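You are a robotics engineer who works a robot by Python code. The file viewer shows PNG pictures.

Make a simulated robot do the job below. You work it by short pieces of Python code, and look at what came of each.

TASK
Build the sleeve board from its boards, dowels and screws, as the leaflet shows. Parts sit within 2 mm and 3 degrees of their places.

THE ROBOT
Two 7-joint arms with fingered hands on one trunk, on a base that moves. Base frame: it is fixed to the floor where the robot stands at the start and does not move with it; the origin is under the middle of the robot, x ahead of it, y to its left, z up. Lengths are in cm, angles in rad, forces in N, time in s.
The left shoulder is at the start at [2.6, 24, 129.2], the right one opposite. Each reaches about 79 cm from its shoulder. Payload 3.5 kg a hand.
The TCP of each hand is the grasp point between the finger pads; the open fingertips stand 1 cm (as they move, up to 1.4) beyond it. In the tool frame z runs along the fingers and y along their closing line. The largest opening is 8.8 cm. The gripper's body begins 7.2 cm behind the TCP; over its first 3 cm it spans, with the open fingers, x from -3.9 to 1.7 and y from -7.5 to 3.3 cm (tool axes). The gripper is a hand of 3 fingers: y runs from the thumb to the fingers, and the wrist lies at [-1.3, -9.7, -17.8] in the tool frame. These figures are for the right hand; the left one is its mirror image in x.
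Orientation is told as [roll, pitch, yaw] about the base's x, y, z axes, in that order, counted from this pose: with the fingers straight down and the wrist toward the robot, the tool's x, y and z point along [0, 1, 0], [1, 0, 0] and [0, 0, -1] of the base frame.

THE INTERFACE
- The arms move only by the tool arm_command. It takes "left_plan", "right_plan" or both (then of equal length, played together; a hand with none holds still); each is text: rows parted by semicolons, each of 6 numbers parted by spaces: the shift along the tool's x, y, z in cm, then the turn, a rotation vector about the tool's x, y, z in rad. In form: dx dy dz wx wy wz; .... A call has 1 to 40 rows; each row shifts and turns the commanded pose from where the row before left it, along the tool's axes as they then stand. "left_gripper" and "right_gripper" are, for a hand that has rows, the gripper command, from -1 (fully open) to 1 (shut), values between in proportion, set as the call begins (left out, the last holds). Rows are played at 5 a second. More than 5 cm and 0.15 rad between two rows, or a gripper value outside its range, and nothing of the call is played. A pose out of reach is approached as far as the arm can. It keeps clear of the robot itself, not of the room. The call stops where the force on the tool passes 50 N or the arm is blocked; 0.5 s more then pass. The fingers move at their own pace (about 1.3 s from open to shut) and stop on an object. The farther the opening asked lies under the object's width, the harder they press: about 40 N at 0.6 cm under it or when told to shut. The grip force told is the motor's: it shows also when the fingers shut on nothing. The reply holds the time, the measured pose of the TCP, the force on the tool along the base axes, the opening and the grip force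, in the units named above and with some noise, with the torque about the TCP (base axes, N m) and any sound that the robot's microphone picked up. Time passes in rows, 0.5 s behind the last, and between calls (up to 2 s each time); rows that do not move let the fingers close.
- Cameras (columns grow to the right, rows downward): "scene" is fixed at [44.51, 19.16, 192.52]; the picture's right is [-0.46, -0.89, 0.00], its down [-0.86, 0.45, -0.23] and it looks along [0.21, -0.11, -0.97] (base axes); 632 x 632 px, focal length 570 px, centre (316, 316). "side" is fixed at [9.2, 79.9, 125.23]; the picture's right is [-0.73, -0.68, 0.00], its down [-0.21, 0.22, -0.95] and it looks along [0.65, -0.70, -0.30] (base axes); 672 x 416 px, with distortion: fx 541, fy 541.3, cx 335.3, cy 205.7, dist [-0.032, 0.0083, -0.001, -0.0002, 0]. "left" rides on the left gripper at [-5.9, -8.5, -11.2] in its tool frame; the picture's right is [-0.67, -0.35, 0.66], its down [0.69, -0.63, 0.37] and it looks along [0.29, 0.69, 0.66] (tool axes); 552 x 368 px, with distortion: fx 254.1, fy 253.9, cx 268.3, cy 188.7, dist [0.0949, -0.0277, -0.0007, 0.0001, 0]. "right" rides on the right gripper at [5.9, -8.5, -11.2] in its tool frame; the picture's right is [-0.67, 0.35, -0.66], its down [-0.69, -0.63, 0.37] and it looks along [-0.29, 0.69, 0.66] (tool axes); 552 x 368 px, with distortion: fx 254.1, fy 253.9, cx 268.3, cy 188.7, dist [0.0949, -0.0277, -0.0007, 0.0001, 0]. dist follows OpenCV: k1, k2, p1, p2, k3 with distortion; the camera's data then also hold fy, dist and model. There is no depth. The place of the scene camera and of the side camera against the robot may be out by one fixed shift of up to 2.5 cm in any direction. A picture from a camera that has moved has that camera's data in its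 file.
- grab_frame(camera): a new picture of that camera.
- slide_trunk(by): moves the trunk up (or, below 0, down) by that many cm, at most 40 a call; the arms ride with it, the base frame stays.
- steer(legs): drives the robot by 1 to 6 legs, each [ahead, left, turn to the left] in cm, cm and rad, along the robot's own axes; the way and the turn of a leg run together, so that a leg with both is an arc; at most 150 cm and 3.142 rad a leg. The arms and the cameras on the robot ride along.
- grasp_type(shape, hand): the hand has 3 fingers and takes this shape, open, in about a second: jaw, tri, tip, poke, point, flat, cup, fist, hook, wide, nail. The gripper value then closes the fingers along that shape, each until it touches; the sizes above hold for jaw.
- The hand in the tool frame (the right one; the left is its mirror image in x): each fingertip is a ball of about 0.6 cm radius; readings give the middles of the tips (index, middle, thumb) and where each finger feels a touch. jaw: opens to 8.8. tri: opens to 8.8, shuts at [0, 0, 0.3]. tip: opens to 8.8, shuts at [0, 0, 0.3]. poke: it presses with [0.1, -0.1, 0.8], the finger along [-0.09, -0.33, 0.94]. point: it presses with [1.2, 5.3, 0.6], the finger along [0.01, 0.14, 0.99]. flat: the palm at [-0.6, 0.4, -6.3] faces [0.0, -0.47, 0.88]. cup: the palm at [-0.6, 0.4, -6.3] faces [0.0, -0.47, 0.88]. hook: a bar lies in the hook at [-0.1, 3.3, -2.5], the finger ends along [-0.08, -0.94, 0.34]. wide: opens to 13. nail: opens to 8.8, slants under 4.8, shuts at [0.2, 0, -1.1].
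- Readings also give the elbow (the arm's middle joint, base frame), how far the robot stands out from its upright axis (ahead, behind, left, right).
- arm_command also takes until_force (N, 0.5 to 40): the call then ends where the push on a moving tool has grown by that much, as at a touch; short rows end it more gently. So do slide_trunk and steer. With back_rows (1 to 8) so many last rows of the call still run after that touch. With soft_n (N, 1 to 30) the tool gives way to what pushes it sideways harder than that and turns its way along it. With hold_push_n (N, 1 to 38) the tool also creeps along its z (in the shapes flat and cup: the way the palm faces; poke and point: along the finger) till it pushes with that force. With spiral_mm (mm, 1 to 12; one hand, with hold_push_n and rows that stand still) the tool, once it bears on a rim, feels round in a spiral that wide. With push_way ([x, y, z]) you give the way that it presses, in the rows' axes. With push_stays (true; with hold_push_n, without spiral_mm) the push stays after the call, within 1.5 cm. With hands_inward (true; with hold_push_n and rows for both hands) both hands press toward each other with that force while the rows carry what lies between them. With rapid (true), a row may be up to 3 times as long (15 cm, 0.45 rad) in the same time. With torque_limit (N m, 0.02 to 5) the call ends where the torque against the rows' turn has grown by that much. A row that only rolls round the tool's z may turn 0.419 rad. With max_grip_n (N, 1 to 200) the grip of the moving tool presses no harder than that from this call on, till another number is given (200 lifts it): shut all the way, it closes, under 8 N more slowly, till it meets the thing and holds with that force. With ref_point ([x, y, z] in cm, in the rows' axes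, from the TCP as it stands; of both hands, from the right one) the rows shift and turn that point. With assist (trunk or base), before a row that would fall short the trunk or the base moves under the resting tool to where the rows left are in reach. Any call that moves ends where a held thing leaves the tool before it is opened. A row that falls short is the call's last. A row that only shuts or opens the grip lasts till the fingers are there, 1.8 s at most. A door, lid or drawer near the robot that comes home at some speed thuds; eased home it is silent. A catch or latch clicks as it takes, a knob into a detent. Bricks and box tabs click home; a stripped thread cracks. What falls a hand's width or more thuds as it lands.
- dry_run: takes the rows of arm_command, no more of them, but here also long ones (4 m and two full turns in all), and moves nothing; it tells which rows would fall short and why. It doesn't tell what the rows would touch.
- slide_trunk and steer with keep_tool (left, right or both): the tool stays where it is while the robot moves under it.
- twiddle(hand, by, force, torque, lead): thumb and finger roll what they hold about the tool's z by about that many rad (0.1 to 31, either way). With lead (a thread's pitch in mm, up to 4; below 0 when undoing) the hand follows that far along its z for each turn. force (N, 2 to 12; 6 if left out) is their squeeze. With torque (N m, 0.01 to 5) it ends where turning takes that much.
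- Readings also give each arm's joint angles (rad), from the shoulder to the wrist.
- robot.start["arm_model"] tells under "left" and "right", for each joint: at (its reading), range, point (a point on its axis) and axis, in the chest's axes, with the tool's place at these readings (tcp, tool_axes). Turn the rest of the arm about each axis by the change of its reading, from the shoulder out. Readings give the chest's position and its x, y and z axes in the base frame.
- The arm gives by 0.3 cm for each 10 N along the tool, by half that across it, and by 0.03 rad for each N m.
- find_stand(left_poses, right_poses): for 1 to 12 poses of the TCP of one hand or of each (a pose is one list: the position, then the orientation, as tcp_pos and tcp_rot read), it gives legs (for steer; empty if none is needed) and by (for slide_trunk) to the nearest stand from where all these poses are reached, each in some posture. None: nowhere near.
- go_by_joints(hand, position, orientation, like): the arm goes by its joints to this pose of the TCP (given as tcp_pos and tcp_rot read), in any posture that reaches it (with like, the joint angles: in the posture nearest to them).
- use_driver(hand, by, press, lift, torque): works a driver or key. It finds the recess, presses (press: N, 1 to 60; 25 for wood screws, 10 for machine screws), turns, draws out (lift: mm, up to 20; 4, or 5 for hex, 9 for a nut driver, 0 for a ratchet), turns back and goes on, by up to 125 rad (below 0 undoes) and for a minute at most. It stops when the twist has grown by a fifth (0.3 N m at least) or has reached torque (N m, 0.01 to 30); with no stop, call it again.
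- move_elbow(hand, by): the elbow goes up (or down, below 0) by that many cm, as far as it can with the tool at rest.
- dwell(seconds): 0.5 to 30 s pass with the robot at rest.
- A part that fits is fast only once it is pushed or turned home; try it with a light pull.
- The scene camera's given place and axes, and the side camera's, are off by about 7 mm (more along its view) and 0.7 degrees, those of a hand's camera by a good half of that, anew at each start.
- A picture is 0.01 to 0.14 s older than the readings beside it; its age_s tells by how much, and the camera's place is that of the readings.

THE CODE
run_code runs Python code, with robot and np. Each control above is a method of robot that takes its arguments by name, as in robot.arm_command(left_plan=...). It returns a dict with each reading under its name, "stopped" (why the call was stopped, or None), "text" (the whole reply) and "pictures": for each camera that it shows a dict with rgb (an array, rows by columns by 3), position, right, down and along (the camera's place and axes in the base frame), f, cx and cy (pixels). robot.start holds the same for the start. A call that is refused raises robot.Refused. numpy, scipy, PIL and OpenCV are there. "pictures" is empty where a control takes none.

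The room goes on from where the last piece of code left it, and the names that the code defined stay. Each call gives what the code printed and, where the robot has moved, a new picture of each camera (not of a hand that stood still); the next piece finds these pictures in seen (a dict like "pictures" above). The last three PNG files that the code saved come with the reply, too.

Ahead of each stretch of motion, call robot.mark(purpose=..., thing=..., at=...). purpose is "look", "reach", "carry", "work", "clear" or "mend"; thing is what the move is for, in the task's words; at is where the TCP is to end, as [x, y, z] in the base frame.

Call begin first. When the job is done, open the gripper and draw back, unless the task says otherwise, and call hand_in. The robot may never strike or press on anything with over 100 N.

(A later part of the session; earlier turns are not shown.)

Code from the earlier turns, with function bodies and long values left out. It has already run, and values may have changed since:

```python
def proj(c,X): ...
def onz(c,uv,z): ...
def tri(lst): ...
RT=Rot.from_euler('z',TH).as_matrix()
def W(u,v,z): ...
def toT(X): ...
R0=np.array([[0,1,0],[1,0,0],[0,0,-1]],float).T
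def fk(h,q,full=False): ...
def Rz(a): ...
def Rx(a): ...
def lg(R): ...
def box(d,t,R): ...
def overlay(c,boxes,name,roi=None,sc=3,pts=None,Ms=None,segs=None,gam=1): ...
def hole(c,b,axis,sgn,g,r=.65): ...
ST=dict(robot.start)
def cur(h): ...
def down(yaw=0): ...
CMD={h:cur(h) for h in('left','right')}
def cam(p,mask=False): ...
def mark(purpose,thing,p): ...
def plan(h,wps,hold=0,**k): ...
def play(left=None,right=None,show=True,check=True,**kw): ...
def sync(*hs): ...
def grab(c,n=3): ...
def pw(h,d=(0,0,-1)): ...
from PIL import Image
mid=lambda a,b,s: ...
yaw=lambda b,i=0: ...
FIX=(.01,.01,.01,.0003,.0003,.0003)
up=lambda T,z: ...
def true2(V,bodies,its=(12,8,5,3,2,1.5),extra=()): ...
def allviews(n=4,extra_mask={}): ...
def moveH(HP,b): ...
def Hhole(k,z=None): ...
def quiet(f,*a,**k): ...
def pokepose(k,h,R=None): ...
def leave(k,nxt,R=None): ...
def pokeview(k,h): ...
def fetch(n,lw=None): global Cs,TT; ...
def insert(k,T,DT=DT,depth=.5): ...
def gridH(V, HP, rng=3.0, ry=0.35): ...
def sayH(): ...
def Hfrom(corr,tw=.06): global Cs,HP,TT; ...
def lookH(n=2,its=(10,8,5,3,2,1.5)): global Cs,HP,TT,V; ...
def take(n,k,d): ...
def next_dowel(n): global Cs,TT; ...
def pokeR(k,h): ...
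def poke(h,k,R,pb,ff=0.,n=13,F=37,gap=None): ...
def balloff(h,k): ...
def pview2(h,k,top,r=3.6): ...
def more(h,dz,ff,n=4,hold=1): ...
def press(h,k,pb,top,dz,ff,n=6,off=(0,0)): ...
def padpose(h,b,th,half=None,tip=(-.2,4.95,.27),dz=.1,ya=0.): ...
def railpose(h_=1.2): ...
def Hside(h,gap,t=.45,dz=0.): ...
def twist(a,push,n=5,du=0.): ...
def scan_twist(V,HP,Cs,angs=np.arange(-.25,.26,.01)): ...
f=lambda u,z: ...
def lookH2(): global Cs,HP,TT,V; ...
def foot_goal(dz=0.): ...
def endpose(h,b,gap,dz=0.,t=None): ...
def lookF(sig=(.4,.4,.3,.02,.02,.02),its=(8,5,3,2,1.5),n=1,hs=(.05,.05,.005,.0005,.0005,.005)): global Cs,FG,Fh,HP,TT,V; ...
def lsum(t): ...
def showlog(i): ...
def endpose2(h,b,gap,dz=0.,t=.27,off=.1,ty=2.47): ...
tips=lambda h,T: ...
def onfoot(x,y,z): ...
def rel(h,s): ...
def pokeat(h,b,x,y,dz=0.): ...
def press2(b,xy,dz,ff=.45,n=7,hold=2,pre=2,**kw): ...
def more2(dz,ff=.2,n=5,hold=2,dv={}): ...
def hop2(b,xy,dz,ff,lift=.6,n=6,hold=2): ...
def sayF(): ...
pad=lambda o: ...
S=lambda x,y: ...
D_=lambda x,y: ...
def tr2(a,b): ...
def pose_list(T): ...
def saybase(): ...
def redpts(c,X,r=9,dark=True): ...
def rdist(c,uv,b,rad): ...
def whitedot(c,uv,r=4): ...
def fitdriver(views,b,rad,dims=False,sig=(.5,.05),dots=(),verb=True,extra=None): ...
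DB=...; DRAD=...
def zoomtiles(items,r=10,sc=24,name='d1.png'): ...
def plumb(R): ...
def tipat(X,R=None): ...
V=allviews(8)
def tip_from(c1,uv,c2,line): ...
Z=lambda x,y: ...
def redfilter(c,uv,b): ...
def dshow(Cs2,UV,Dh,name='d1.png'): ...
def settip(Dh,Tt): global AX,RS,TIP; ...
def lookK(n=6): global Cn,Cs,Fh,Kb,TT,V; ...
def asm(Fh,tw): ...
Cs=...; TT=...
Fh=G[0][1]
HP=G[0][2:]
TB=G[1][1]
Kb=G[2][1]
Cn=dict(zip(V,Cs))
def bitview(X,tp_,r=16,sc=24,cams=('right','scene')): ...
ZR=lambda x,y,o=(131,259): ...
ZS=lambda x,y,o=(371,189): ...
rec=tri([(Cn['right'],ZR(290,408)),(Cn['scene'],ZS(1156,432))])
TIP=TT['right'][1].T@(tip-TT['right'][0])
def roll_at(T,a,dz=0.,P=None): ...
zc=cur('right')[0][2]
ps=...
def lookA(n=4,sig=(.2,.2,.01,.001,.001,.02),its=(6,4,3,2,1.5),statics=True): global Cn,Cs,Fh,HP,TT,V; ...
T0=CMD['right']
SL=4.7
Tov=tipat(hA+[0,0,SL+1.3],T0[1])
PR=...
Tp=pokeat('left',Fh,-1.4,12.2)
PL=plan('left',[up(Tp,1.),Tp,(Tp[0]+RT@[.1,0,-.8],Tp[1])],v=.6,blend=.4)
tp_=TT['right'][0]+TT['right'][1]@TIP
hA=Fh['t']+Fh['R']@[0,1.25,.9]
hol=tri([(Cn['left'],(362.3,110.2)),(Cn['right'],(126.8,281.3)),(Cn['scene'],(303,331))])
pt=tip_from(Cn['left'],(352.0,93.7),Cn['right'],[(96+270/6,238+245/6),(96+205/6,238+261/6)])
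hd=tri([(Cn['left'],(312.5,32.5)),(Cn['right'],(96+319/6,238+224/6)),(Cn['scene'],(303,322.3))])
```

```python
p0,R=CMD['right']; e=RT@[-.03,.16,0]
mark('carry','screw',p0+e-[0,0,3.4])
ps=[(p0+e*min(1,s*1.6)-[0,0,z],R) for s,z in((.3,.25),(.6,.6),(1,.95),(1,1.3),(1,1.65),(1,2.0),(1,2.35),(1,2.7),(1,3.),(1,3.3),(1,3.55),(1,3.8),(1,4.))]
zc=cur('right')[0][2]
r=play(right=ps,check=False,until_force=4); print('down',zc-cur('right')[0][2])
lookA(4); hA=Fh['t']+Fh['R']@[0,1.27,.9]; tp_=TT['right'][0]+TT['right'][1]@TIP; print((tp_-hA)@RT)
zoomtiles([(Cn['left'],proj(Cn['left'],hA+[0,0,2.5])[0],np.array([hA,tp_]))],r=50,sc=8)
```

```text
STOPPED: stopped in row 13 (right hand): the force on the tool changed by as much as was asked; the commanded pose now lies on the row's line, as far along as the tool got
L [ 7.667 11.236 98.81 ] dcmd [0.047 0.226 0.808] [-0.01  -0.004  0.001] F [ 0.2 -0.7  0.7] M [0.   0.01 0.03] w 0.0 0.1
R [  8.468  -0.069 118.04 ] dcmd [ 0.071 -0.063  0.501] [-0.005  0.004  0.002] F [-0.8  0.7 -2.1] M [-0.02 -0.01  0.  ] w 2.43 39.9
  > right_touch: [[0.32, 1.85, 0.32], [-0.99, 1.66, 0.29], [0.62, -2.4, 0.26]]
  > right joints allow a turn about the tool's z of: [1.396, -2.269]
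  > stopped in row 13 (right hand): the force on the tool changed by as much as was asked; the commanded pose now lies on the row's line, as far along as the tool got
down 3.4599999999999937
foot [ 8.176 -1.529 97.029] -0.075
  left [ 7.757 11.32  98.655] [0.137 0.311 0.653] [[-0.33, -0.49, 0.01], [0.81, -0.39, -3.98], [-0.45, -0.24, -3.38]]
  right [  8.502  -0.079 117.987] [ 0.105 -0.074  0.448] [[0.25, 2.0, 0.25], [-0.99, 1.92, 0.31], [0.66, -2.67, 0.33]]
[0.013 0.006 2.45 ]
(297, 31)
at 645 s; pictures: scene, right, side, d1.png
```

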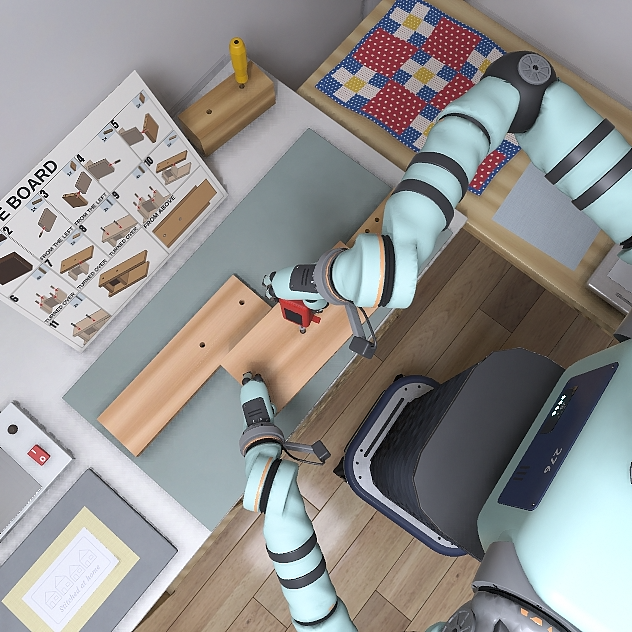

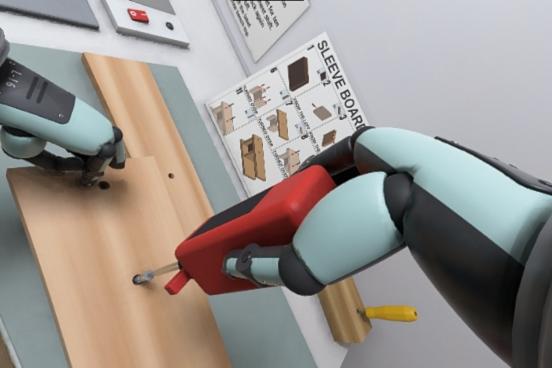

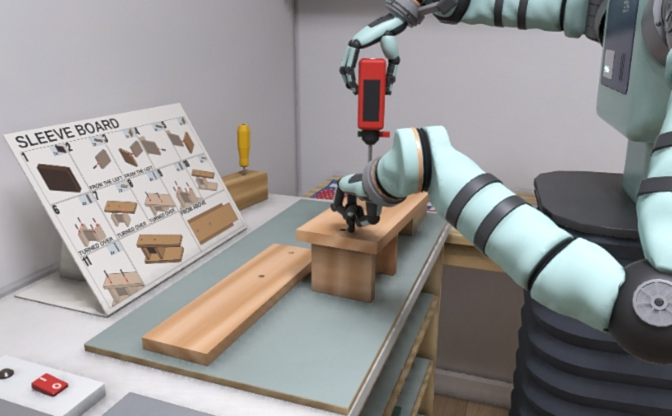

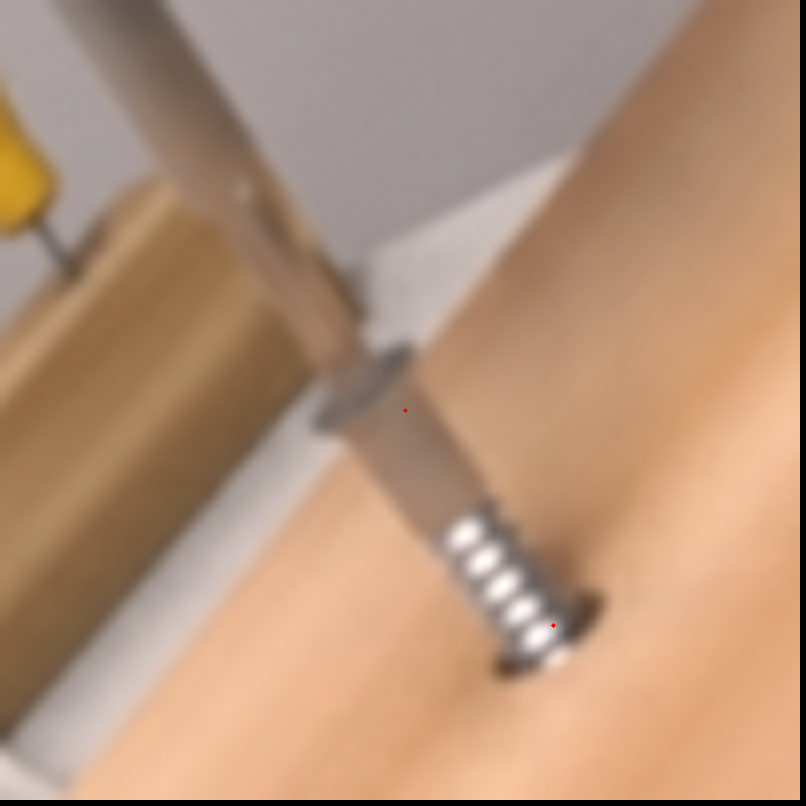

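```python
sync(); mark('work','screw',CMD['right'][0]-[0,0,2.8])
r=play(left=[CMD['left']]*3,check=False,show=False,hold_push_n=16,push_stays=True); print(np.array(ST['left_contact_force'])@RT)
zc=cur('right')[0][2]; p0,R=CMD['right']
r=play(right=[(p0+RT@[.2*min(1,i/3),0,0],R) for i in range(1,8)],check=False,hold_push_n=20,push_way=pw('right'))
print('down',zc-cur('right')[0][2],ST['right_fingertips'],ST.get('right_mean force'))
def shead(hol,n=3):
    global V,Cn
    c=cam(grab('left',n)); c=dict(c); zoomtiles([(c,proj(c,hol+[0,0,1.5])[0],None),(cam(grab('right',n)),(175,262),None)],r=50,sc=7)
shead(hA)
```

```text
[-0.168  3.44  18.3  ]
L [ 7.501 11.252 98.7  ] dcmd [-0.167  0.017 -0.11 ] [-0.002 -0.01   0.   ] F [-0.4  2.4 16.4] M [-0.06 -0.07  0.02] w 0.0 0.0
R [  8.498   0.027 117.19 ] dcmd [-0.17   0.096 -0.85 ] [ 0.002 -0.007  0.012] F [0.6 0.4 5.6] M [0.02 0.06 0.47] w 2.54 40.4
  > left_touch: [[0.05, 0.27, 0.82], -, -]
  > right_touch: [[0.48, 1.81, 0.24], [-0.84, 1.96, 0.3], [-0.13, -2.35, 0.19]]
  > right joints allow a turn about the tool's z of: [1.396, -2.269]
down 0.8599999999999994 [[0.57, 1.96, 0.32], [-0.99, 2.27, 0.31], [-0.09, -2.69, 0.2]] [-0.13, 0.4, 10.29]
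(302, 45) (125, 212)
at 648 s; pictures: scene, right, side, d1.png
```

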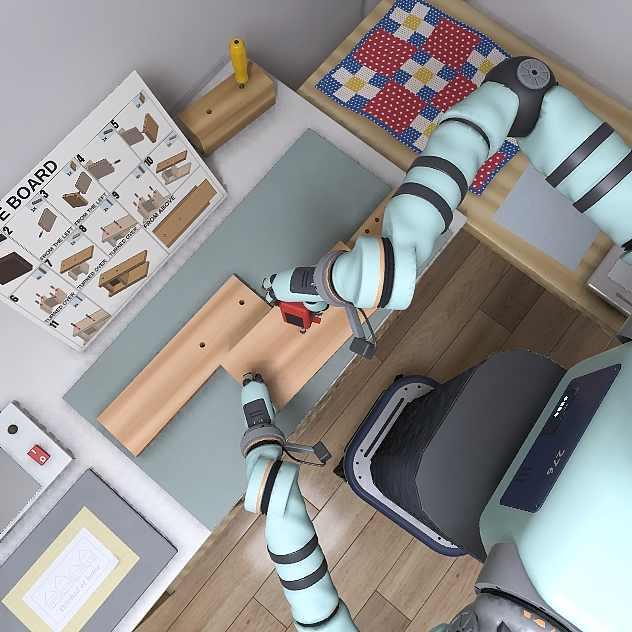

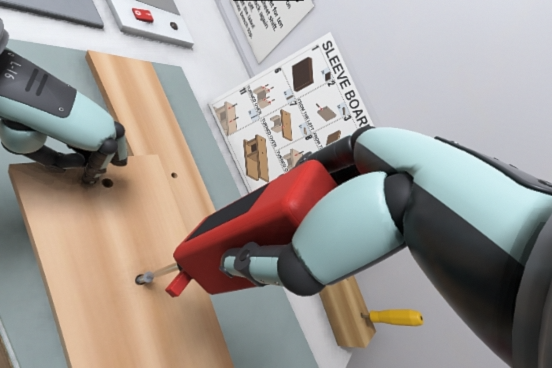

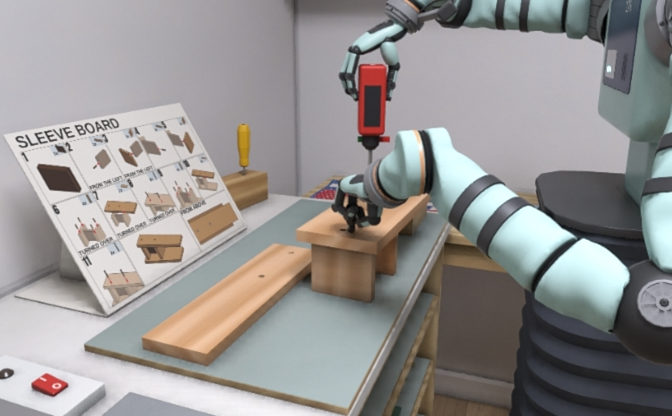

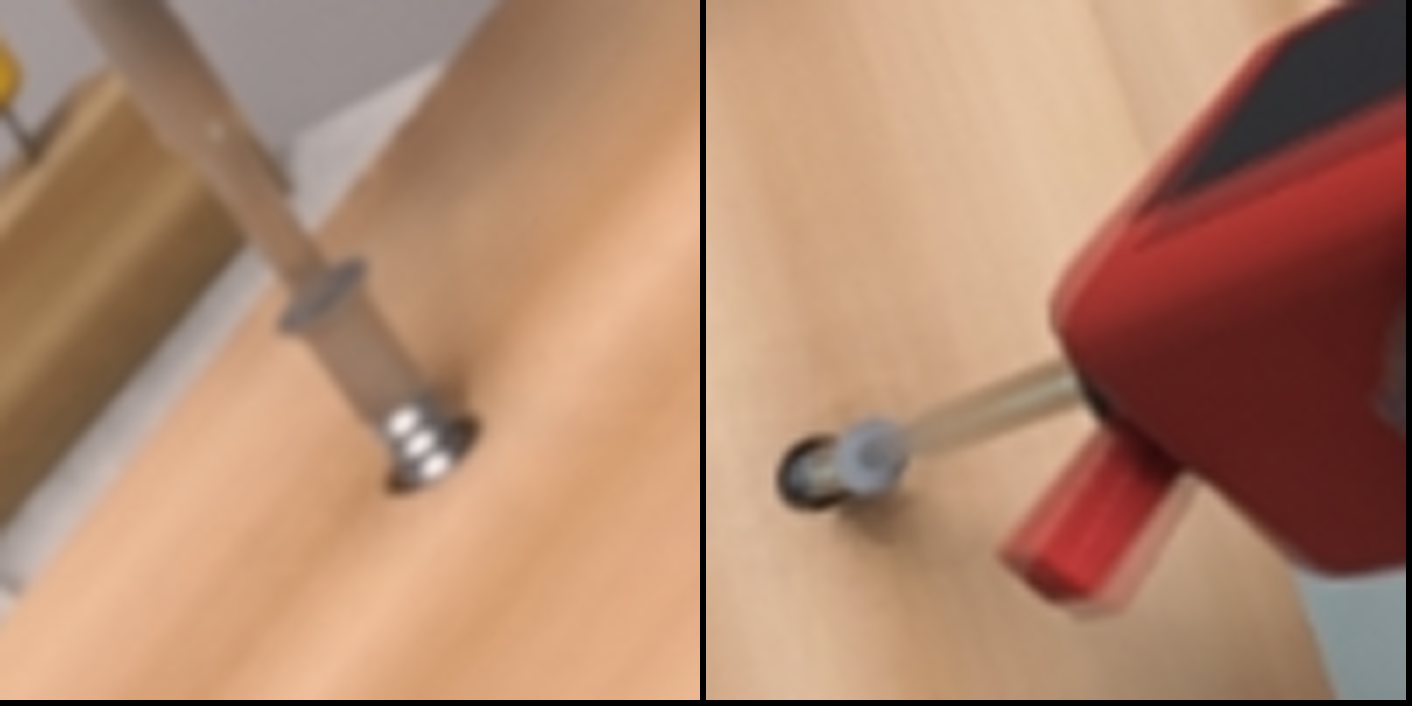

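```python
def drive(n,F=20,roll=0.):
    sync('right'); zc=cur('right')[0][2]; T0=CMD['right']
    r=play(right=[roll_at(T0,roll*i/n) for i in range(1,n+1)],check=False,hold_push_n=F,push_way=pw('right'))
    print('down',round(zc-cur('right')[0][2],2),'TCP z',cur('right')[0][2],ST['right_fingertips'],ST.get('right_mean force')); return r
r=drive(7)
shead(hA,1)
```

```text
L [ 7.533 11.228 98.67 ] dcmd [-0.134 -0.008 -0.14 ] [-0.002 -0.01   0.   ] F [ 0.   2.2 16.2] M [-0.05 -0.1   0.02] w 0.0 0.1
R [  8.411  -0.153 116.49 ] dcmd [-0.087 -0.18  -0.7  ] [0.002 0.001 0.008] F [-0.1  0.2  8.6] M [0.02 0.09 0.65] w 2.58 39.7
  > left_touch: [[0.01, 0.35, 0.81], -, -]
  > right_touch: [[0.4, 1.85, 0.3], [-0.98, 2.08, 0.34], [0.08, -2.37, 0.17]]
  > right joints allow a turn about the tool's z of: [1.396, -2.269]
down 0.7 TCP z 116.49 [[0.53, 1.98, 0.26], [-1.03, 2.19, 0.32], [0.16, -2.71, 0.21]] [-0.27, 0.3, 11.91]
(302, 45) (125, 212)
at 651 s; pictures: scene, right, side, d1.png
```

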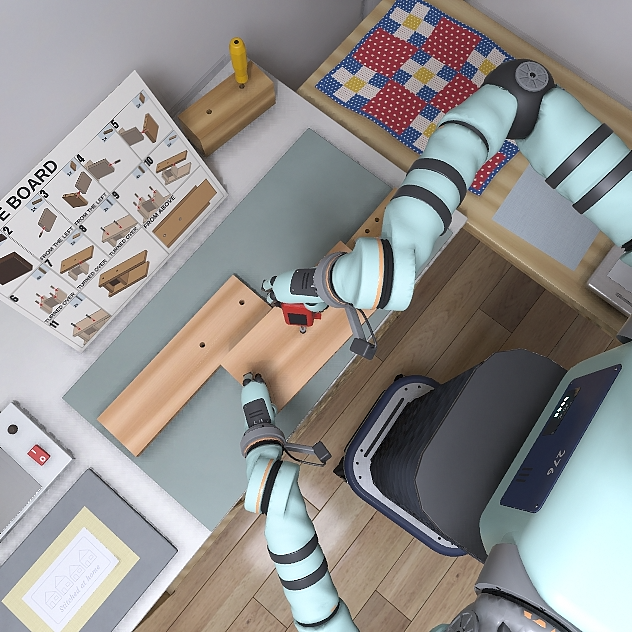

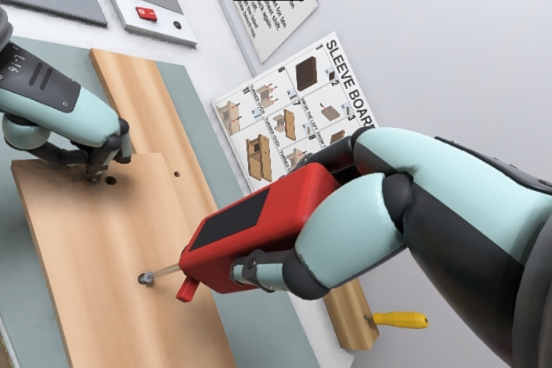

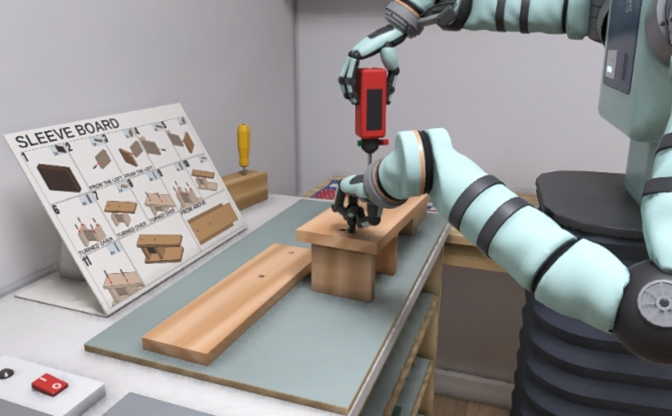

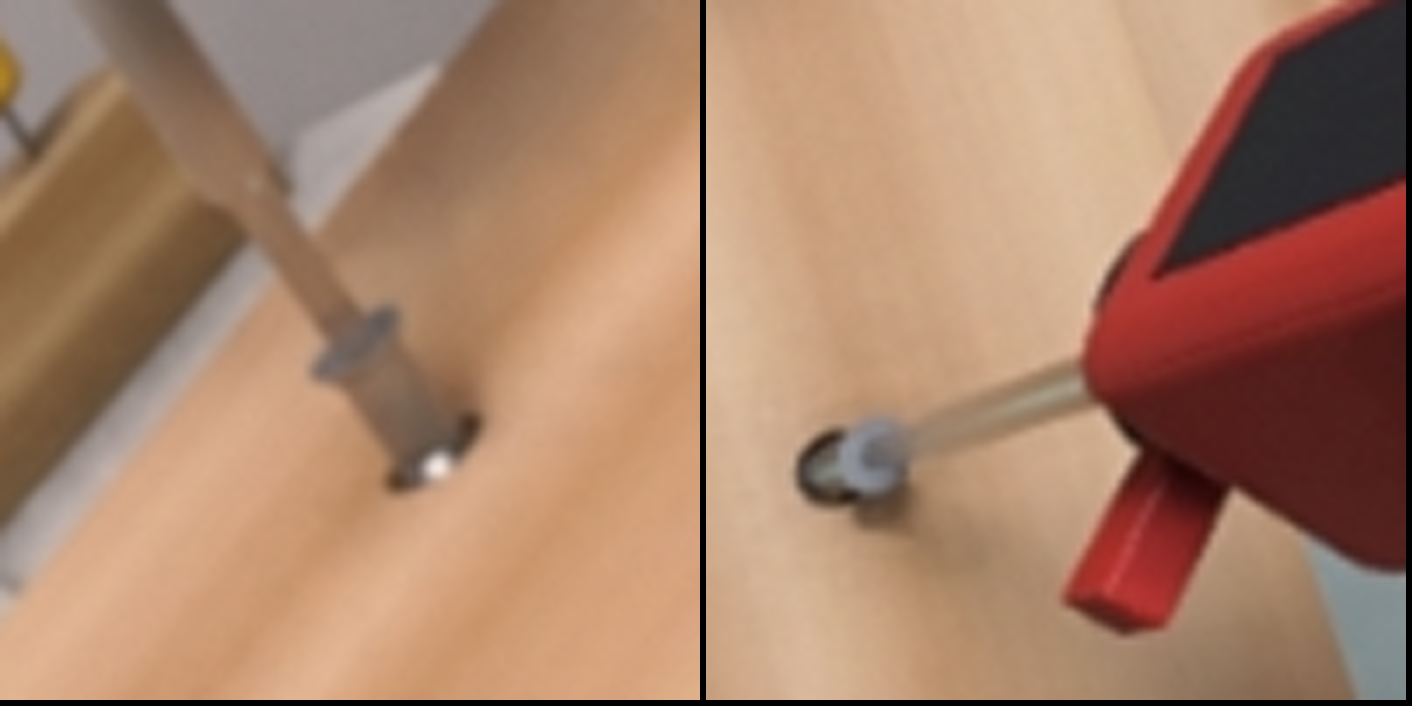

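```python
r=drive(8,F=22)
shead(hA,1)
```

```text
L [ 7.54  11.268 98.64 ] dcmd [-0.127  0.032 -0.17 ] [-0.002 -0.013  0.002] F [-0.7  1.8 16.3] M [-0.04 -0.07 -0.01] w 0.0 0.1
R [  8.451  -0.007 115.34 ] dcmd [ 0.04   0.146 -1.15 ] [ 0.005 -0.003  0.005] F [ 0.9  1.  11.8] M [ 0.07 -0.02  1.01] w 2.54 40.1
  > left_touch: [[0.03, 0.37, 0.92], -, -]
  > right_touch: [[0.37, 1.83, 0.31], [-0.87, 2.02, 0.37], [0.75, -2.62, 0.35]]
  > right joints allow a turn about the tool's z of: [1.396, -2.269]
down 1.15 TCP z 115.34 [[0.53, 1.98, 0.26], [-0.87, 2.33, 0.37], [0.78, -2.8, 0.21]] [0.06, 0.51, 12.88]
(303, 44) (125, 212)
at 656 s; pictures: scene, right, side, d1.png
```

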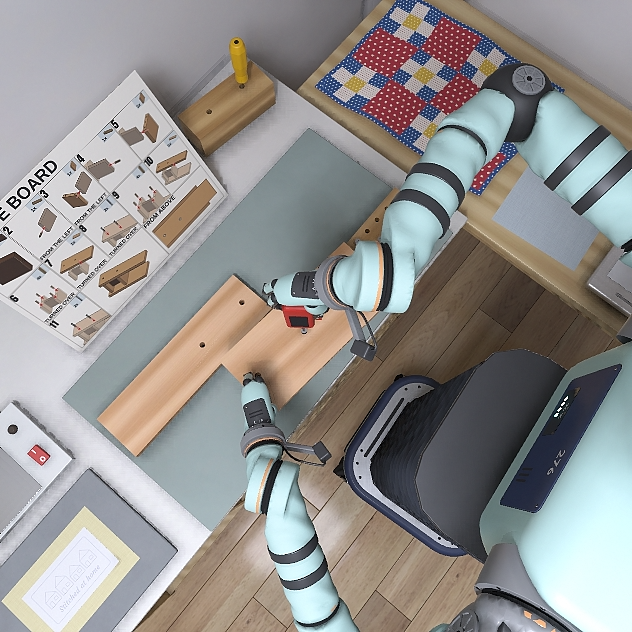

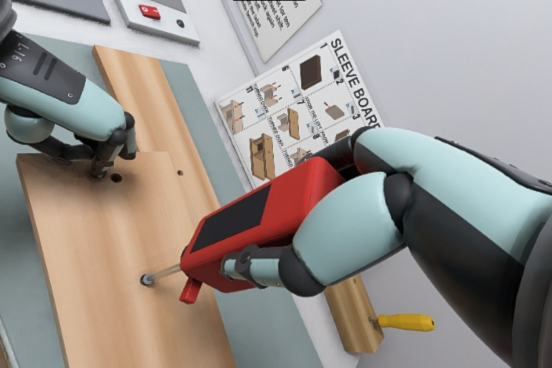

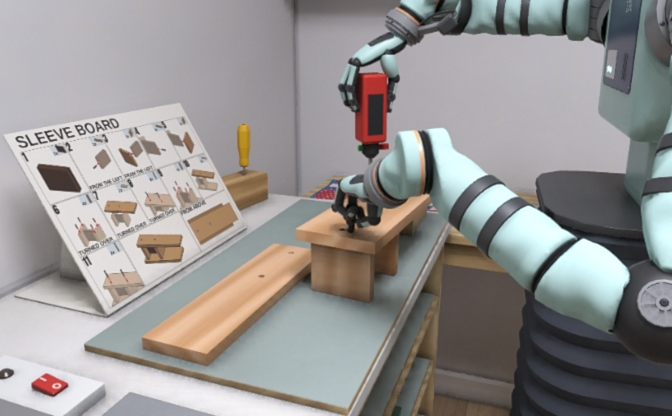

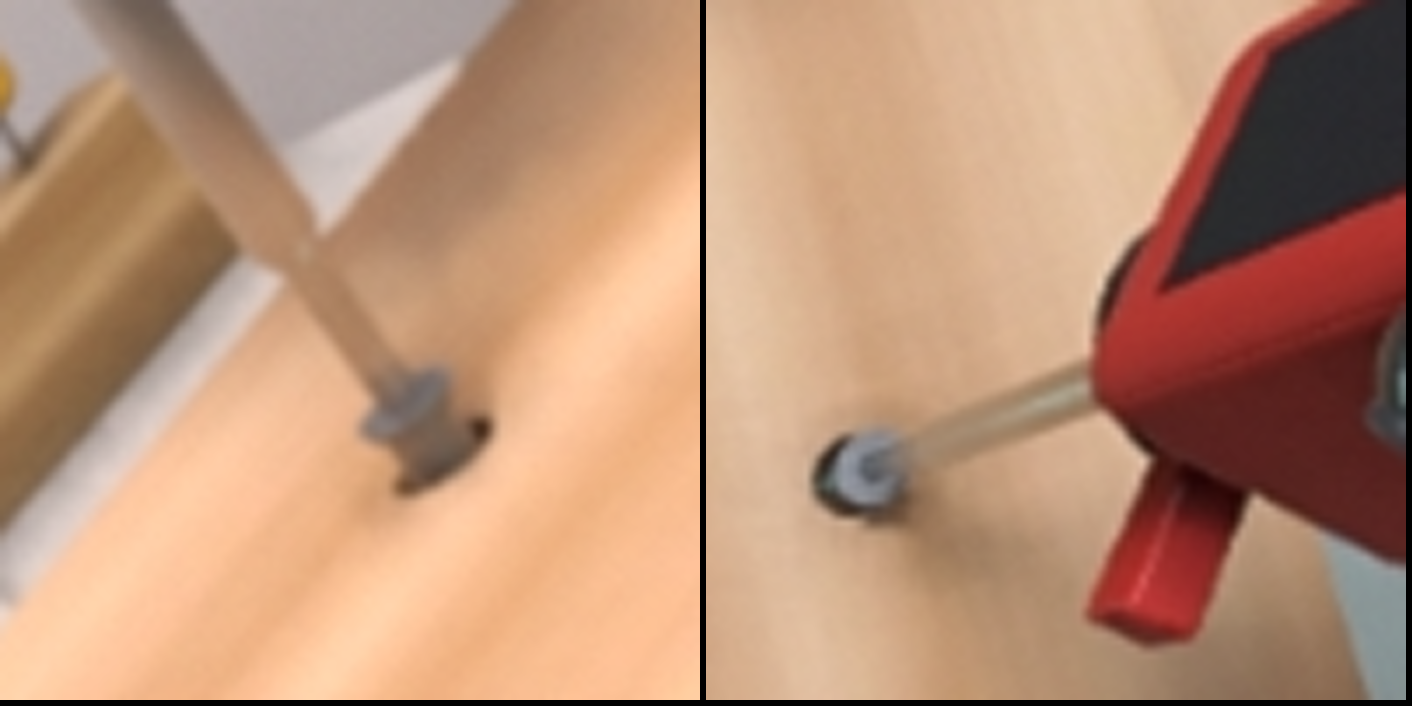

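```python
sync('right'); T0=CMD['right']; P_=hA.copy()
r=play(right=[roll_at(T0,a,dz,P_) for a,dz in((.07,0),(.16,.05),(.22,.1))],check=False)
lookA(3,sig=(.3,.3,.01,.001,.001,.04),its=(8,6,4,3,2,1.5)); hA=Fh['t']+Fh['R']@[0,1.27,.9]; Tt=TT['right']
Dg=box(DB['d'],Tt[0]+Tt[1]@[-.1,-.2,.4],Tt[1]@Rz(-.1)@R0.T)
Dh,_,Cs2,UV=fitdriver([dict(Cn[k],sig=(.02,.0004)) for k in('scene','right','side')],Dg,DRAD,sig=(.3,.1),extra=lambda g,C:(g['t']+g['R']@[0,0,-16.6]-hA)[:2]/.03)
print('in tool',Tt[1].T@(Dh['t']-Tt[0]),lg(Tt[1].T@Dh['R']@R0),'tip',(Dh['t']+Dh['R']@[0,0,-16.6]-hA)@RT)
print('tips on the driver',np.round((tips('right',Tt)-Dh['t'])@Dh['R'],2))
dshow(Cs2,UV,Dh)
```

```text
L [ 7.711 11.109 98.7  ] dcmd [ 0.044 -0.127 -0.11 ] [-0.005 -0.011 -0.001] F [ 3.1 -0.1 16.2] M [-0.06 -0.11  0.  ] w 0.0 0.0
R [  8.531  -0.074 114.9  ] dcmd [ 0.141 -0.1   -0.54 ] [-0.008  0.001 -0.023] F [-0.2  0.8  2.4] M [ 0.05 -0.13  0.13] w 2.44 40.1
  > left_touch: [[-0.08, 0.3, 0.81], -, -]
  > right_touch: [[0.24, 1.67, 0.12], [-0.89, 1.39, 0.18], [2.08, -2.21, 0.08]]
  > right joints allow a turn about the tool's z of: [1.571, -2.094]
foot [ 7.424 -1.626 97.025] -0.16
  left [ 7.82  11.216 98.537] [ 0.152 -0.02  -0.273] [[-0.24, 0.11, 0.21], [0.81, -0.39, -3.98], [-0.45, -0.24, -3.38]]
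  right [  8.674  -0.011 114.75 ] [ 0.283 -0.037 -0.69 ] [[0.06, 1.96, 0.25], [-0.85, 1.66, 0.21], [2.18, -2.36, 0.12]]
driver [  8.023   0.109 114.6  ] [-0.023  0.03   0.431] [ 4.114  4.103 10.767] 0.58
   23 med 0.040 [-0.003 -0.001 -0.    -0.     0.    -0.   ]
   255 med 0.238 [-0.    -0.002 -0.002 -0.     0.    -0.   ]
   88 med 0.022 [ 0.005  0.003  0.002 -0.    -0.     0.   ]
in tool [ 0.505 -0.434  0.13 ] [0.048 0.021 0.243] tip [0.003 0.002 0.086]
tips on the driver [[ 2.43  0.14 -0.  ]
 [ 2.36 -0.81  0.05]
 [-2.27  1.16 -0.12]]
at 658 s; pictures: scene, right, side, d1.png
```

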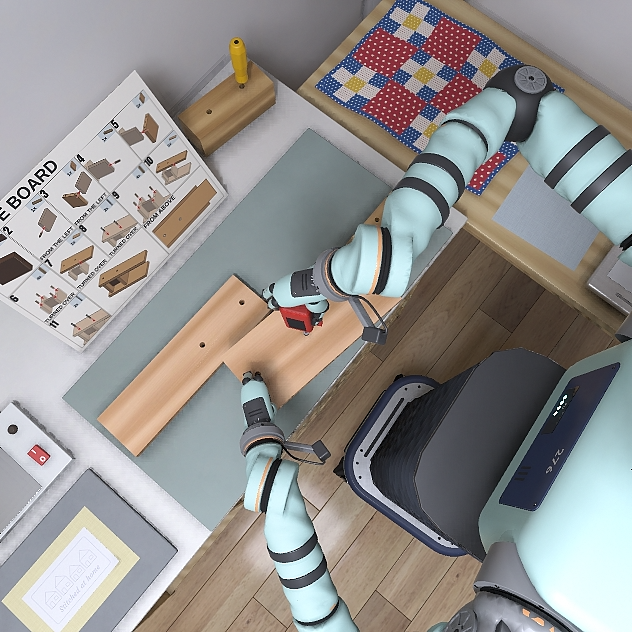

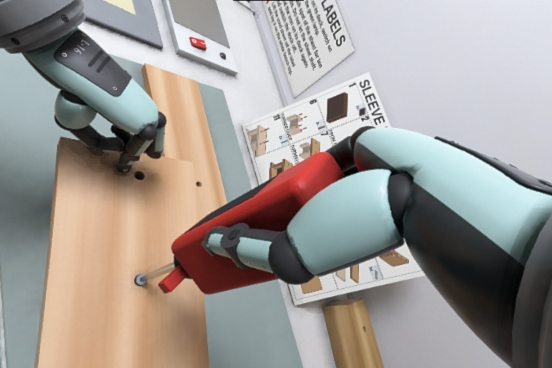

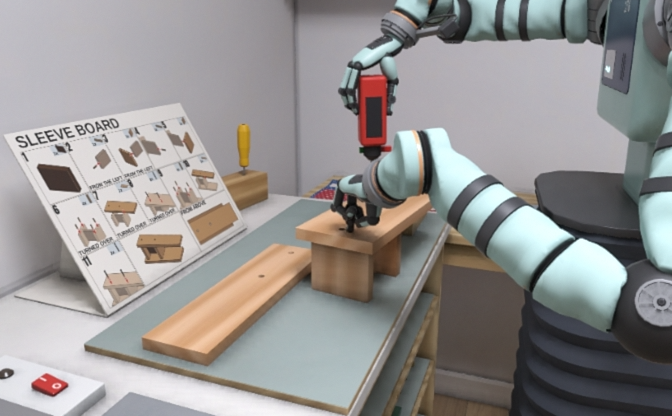

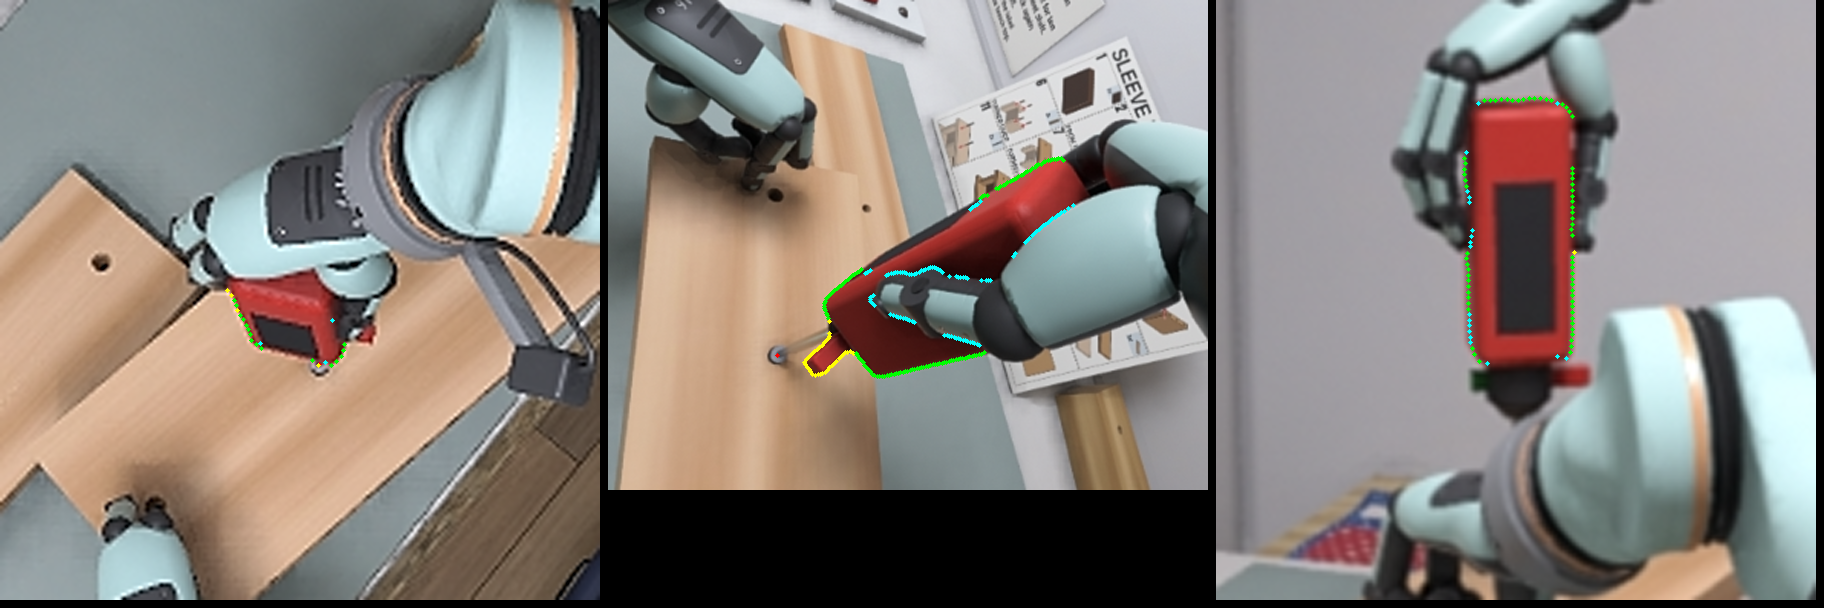

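```python
mark('mend','electric driver',hA+[0,0,16.9])
def regrip(Dh,Tt,hol,tw=.03,soft=6,dz=0.):
    sync('right'); p0,R=CMD['right']; c_=Tt[1].T@(Dh['t']-Tt[0]); tipz=(Dh['t']+Dh['R']@[0,0,-16.6])[2]
    ya=np.arctan2(*((Dh['R'][:,0]@RT)[1::-1]))+tw; Rn=down(ya)@Rx(-.02)
    pn=np.array([hol[0],hol[1],tipz+16.6])-Rn@[-.1,-.25,c_[2]]+[0,0,dz]
    pn=pn-(Tt[0]-p0); Rn=(Tt[1]@R.T).T@Rn
    ps=[(p0,R)]+[(p0+(pn-p0)*s,mid(R,Rn,s)) for s in(.25,.55,.85,1.)]
    r=play(right=ps,check=False,show=False,right_gripper=1,max_grip_n=soft); print(r.get('stopped'),ST['right_fingertips'],ST['right_gripper_force'],np.array(ST['right_contact_force'])@RT)
    r=play(right=[CMD['right']]*2,check=False,right_gripper=1,max_grip_n=200); print(ST['right_fingertips']); return r
def dstate(hol,n=2,c0=(-.1,-.2,.2),tw=0.,show_=True):
    global Dh,Tt
    Tt=TT['right']; Dg=box(DB['d'],Tt[0]+Tt[1]@c0,Tt[1]@Rz(tw)@R0.T)
    Dh,_,Cs2,UV=fitdriver([dict(Cn[k],sig=(.02,.0004)) for k in('scene','right','side')],Dg,DRAD,sig=(.3,.1),verb=False,extra=(lambda g,C:(g['t']+g['R']@[0,0,-16.6]-hol)[:2]/.03) if hol is not None else None)
    print('driver lean',lg(RT.T@Dh['R'])[:2],'in tool',Tt[1].T@(Dh['t']-Tt[0]),lg(Tt[1].T@Dh['R']@R0),'tip',toT(Dh['t']+Dh['R']@[0,0,-16.6]))
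    print('tips on the driver',np.round((tips('right',Tt)-Dh['t'])@Dh['R'],2).tolist())
    if show_: dshow(Cs2,UV,Dh,name='d2.png')
r=regrip(Dh,Tt,hA)
sync('left'); r=play(left=[(CMD['left'][0]+RT@[.05*i,0,0],CMD['left'][1]) for i in range(1,4)],check=False,hold_push_n=30,push_stays=True)
lookA(2); hA=Fh['t']+Fh['R']@[0,1.27,.9]; dstate(hA); shead(hA,2)
```

```text
stopped in row 5 (right hand): the held thing left the tool; the commanded pose is now the measured one [[0.48, 1.24, 0.31], [-0.84, 1.21, 0.42], [0.12, -1.5, 0.3]] 0.0 [ 0.08  -0.578  0.3  ]
STOPPED: stopped in row 1 (right hand): the held thing left the tool; the commanded pose is now the measured one
L [ 7.698 11.027 98.71 ] dcmd [ 0.031 -0.209 -0.1  ] [-0.005 -0.011 -0.002] F [ 2.3 -2.5 15.2] M [-0.06 -0.07  0.  ] w 0.0 0.1
R [  7.64   -0.586 114.84 ] dcmd [-0.021 -0.349 -0.056] [ 0.     0.003 -0.002] F [ 0.3 -0.  -0.1] M [ 0.01 -0.    0.03] w 0.0 5.0
  > left_touch: [[-0.05, 0.11, 0.77], -, -]
  > right joints allow a turn about the tool's z of: [1.396, -2.443]
  > heard: thud
  > stopped in row 1 (right hand): the held thing left the tool; the commanded pose is now the measured one
[[0.48, 0.41, 0.4], [-0.95, 0.26, 0.42], [-0.01, -0.68, 0.34]]
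L [ 7.656 11.056 98.71 ] dcmd [-0.192  0.029  0.   ] [-0.001 -0.007  0.001] F [-1.1 -0.5 28.6] M [-0.02 -0.01 -0.04] w 0.0 0.0
R [  7.328  -0.475 114.87 ] dcmd [-0.332 -0.239 -0.026] [ 0.003  0.001 -0.003] F [0.  0.  0.2] M [ 0.03 -0.02 -0.01] w 0.0 40.0
  > left_touch: [[0.05, 0.13, 0.83], -, -]
  > left joints allow a turn about the tool's z of: [4.712, -1.047]
  > heard: thud, click, thud
foot [ 7.352 -1.65  97.021] -0.162
  left [ 7.718 11.153 98.559] [-0.13   0.126 -0.151] [[-0.22, -0.07, 0.23], [0.81, -0.39, -3.98], [-0.45, -0.24, -3.38]]
  right [  7.464  -0.383 114.714] [-0.196 -0.146 -0.181] [[0.53, -0.25, 0.07], [-0.92, -0.12, 0.19], [-0.13, 0.31, -0.14]]
Traceback (most recent call last):
  File "code301", line 19, in <module>
    lookA(2); hA=Fh['t']+Fh['R']@[0,1.27,.9]; dstate(hA); shead(hA,2)
                                              ~~~~~~^^^^
  File "code301", line 13, in dstate
    Dh,_,Cs2,UV=fitdriver([dict(Cn[k],sig=(.02,.0004)) for k in('scene','right','side')],Dg,DRAD,sig=(.3,.1),verb=False,extra=(lambda g,C:(g['t']+g['R']@[0,0,-16.6]-hol)[:2]/.03) if hol is not None else None)
                ~~~~~~~~~^^^^^^^^^^^^^^^^^^^^^^^^^^^^^^^^^^^^^^^^^^^^^^^^^^^^^^^^^^^^^^^^^^^^^^^^^^^^^^^^^^^^^^^^^^^^^^^^^^^^^^^^^^^^^^^^^^^^^^^^^^^^^^^^^^^^^^^^^^^^^^^^^^^^^^^^^^^^^^^^^^^^^^^^^^^^^^^^^^^^^^^
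  File "code278", line 3, in fitdriver
    UV=[redpts(c,b['t']) for c in views]; nv=len(views)
        ~~~~~~^^^^^^^^^^
  File "code277", line 5, in redpts
    n,lab,st,_=cv2.connectedComponentsWithStats(m); k=1+np.argmax(st[1:,4]); m=(lab==k).astype(np.uint8)
                                                        ~~~~~~~~~^^^^^^^^^^
ValueError: attempt to get argmax of an empty sequence
at 662 s; pictures: scene, right, side
```

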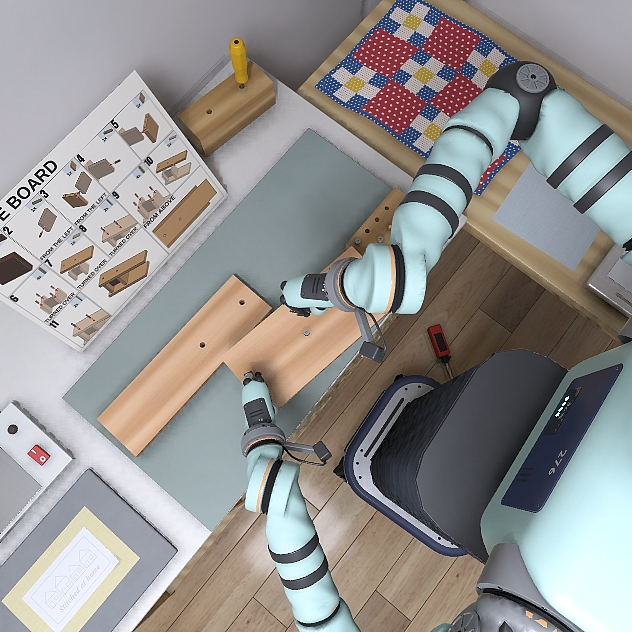

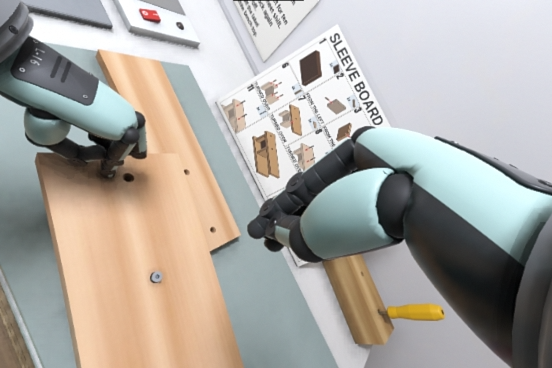

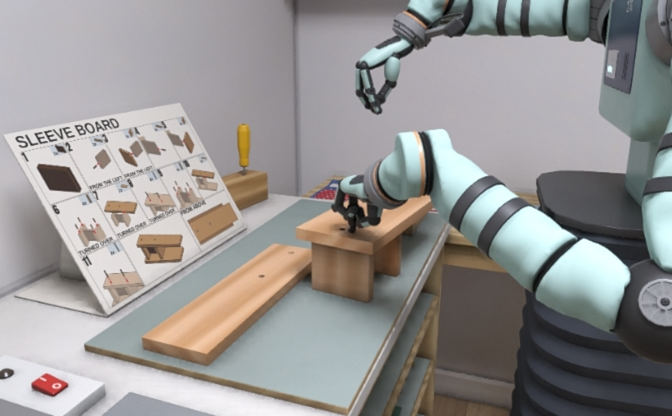

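```python
mark('mend','electric driver',cur('left')[0]+[0,0,2])
sync(); r=play(left=[up(CMD['left'],z) for z in(.6,1.3,2.2,3.)],check=False)
c=cam(grab('scene',8)); o=overlay(c,[],None,roi=(400,300,480,400),sc=9,gam=.7); Image.fromarray(o).save('d1.png')
for p in((434,326),(443,357),(452,378)): print(toT(np.ravel(onz(c,p,2.))))
saybase()
for h in('right',):
    p,R,ps,ax=fk(h,np.array(ST[h+'_joint angles']),True); print(np.round(ps,1),np.round(p,1),np.linalg.norm(ps[3]-ps[1]),np.linalg.norm(ps[5]-ps[3]),np.linalg.norm(p-ps[5]))
for z in(3,6,9,12,16,20):
    out=[]
    for tl in(0,-.5,.5):
        T=(W(-20,-30,z),down(0)@Rx(tl)); r=robot.find_stand(right_poses=[pose_list(T)]); out.append(r['text'].replace('\n',' '))
    print(z,out)
```

```text
L [  7.762  11.304 100.21 ] dcmd [ 0.106  0.248 -1.5  ] [ 0.007  0.02  -0.   ] F [-0.1  1.2  0. ] M [-0.01  0.04  0.03] w 0.0 0.1
R [  7.645  -0.447 114.78 ] dcmd [ 0.316  0.028 -0.09 ] [-0.001  0.003  0.001] F [-0.3 -0.6 -0.3] M [-0.01 -0.01  0.  ] w 0.0 40.3
  > left joints allow a turn about the tool's z of: [4.538, -1.047]
[-10.892 -44.182   2.   ]
[-19.628 -37.451   2.   ]
[-26.175 -33.603   2.   ]
base [-34.258  -5.538] 0.068 [-36.3, 9.1]
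[[  3.8 -17.3   0.1]
 [  5.7 -23.5   1.8]
 [ 14.2 -26.7   2. ]
 [ 34.9 -31.5   2.7]
 [ 36.8 -22.2   3.4]
 [ 34.9  -2.9   4.5]
 [ 38.1  -1.6   0.3]] [ 44.1   2.  -12.8] 30.24546835514546 28.731478016627044 20.28693882852549
3 ['legs: None by: None', 'legs: None by: None', 'legs: None by: None']
6 ['legs: None by: None', 'legs: None by: None', 'legs: None by: None']
9 ['legs: None by: None', 'legs: None by: None', 'legs: None by: None']
12 ['legs: None by: None', 'legs: None by: None', 'legs: None by: None']
16 ['legs: None by: None', 'legs: None by: None', 'legs: None by: None']
20 ['legs: None by: None', 'legs: None by: None', 'legs: [] by: -30.0']
at 664 s; pictures: scene, left, side, d1.png
```

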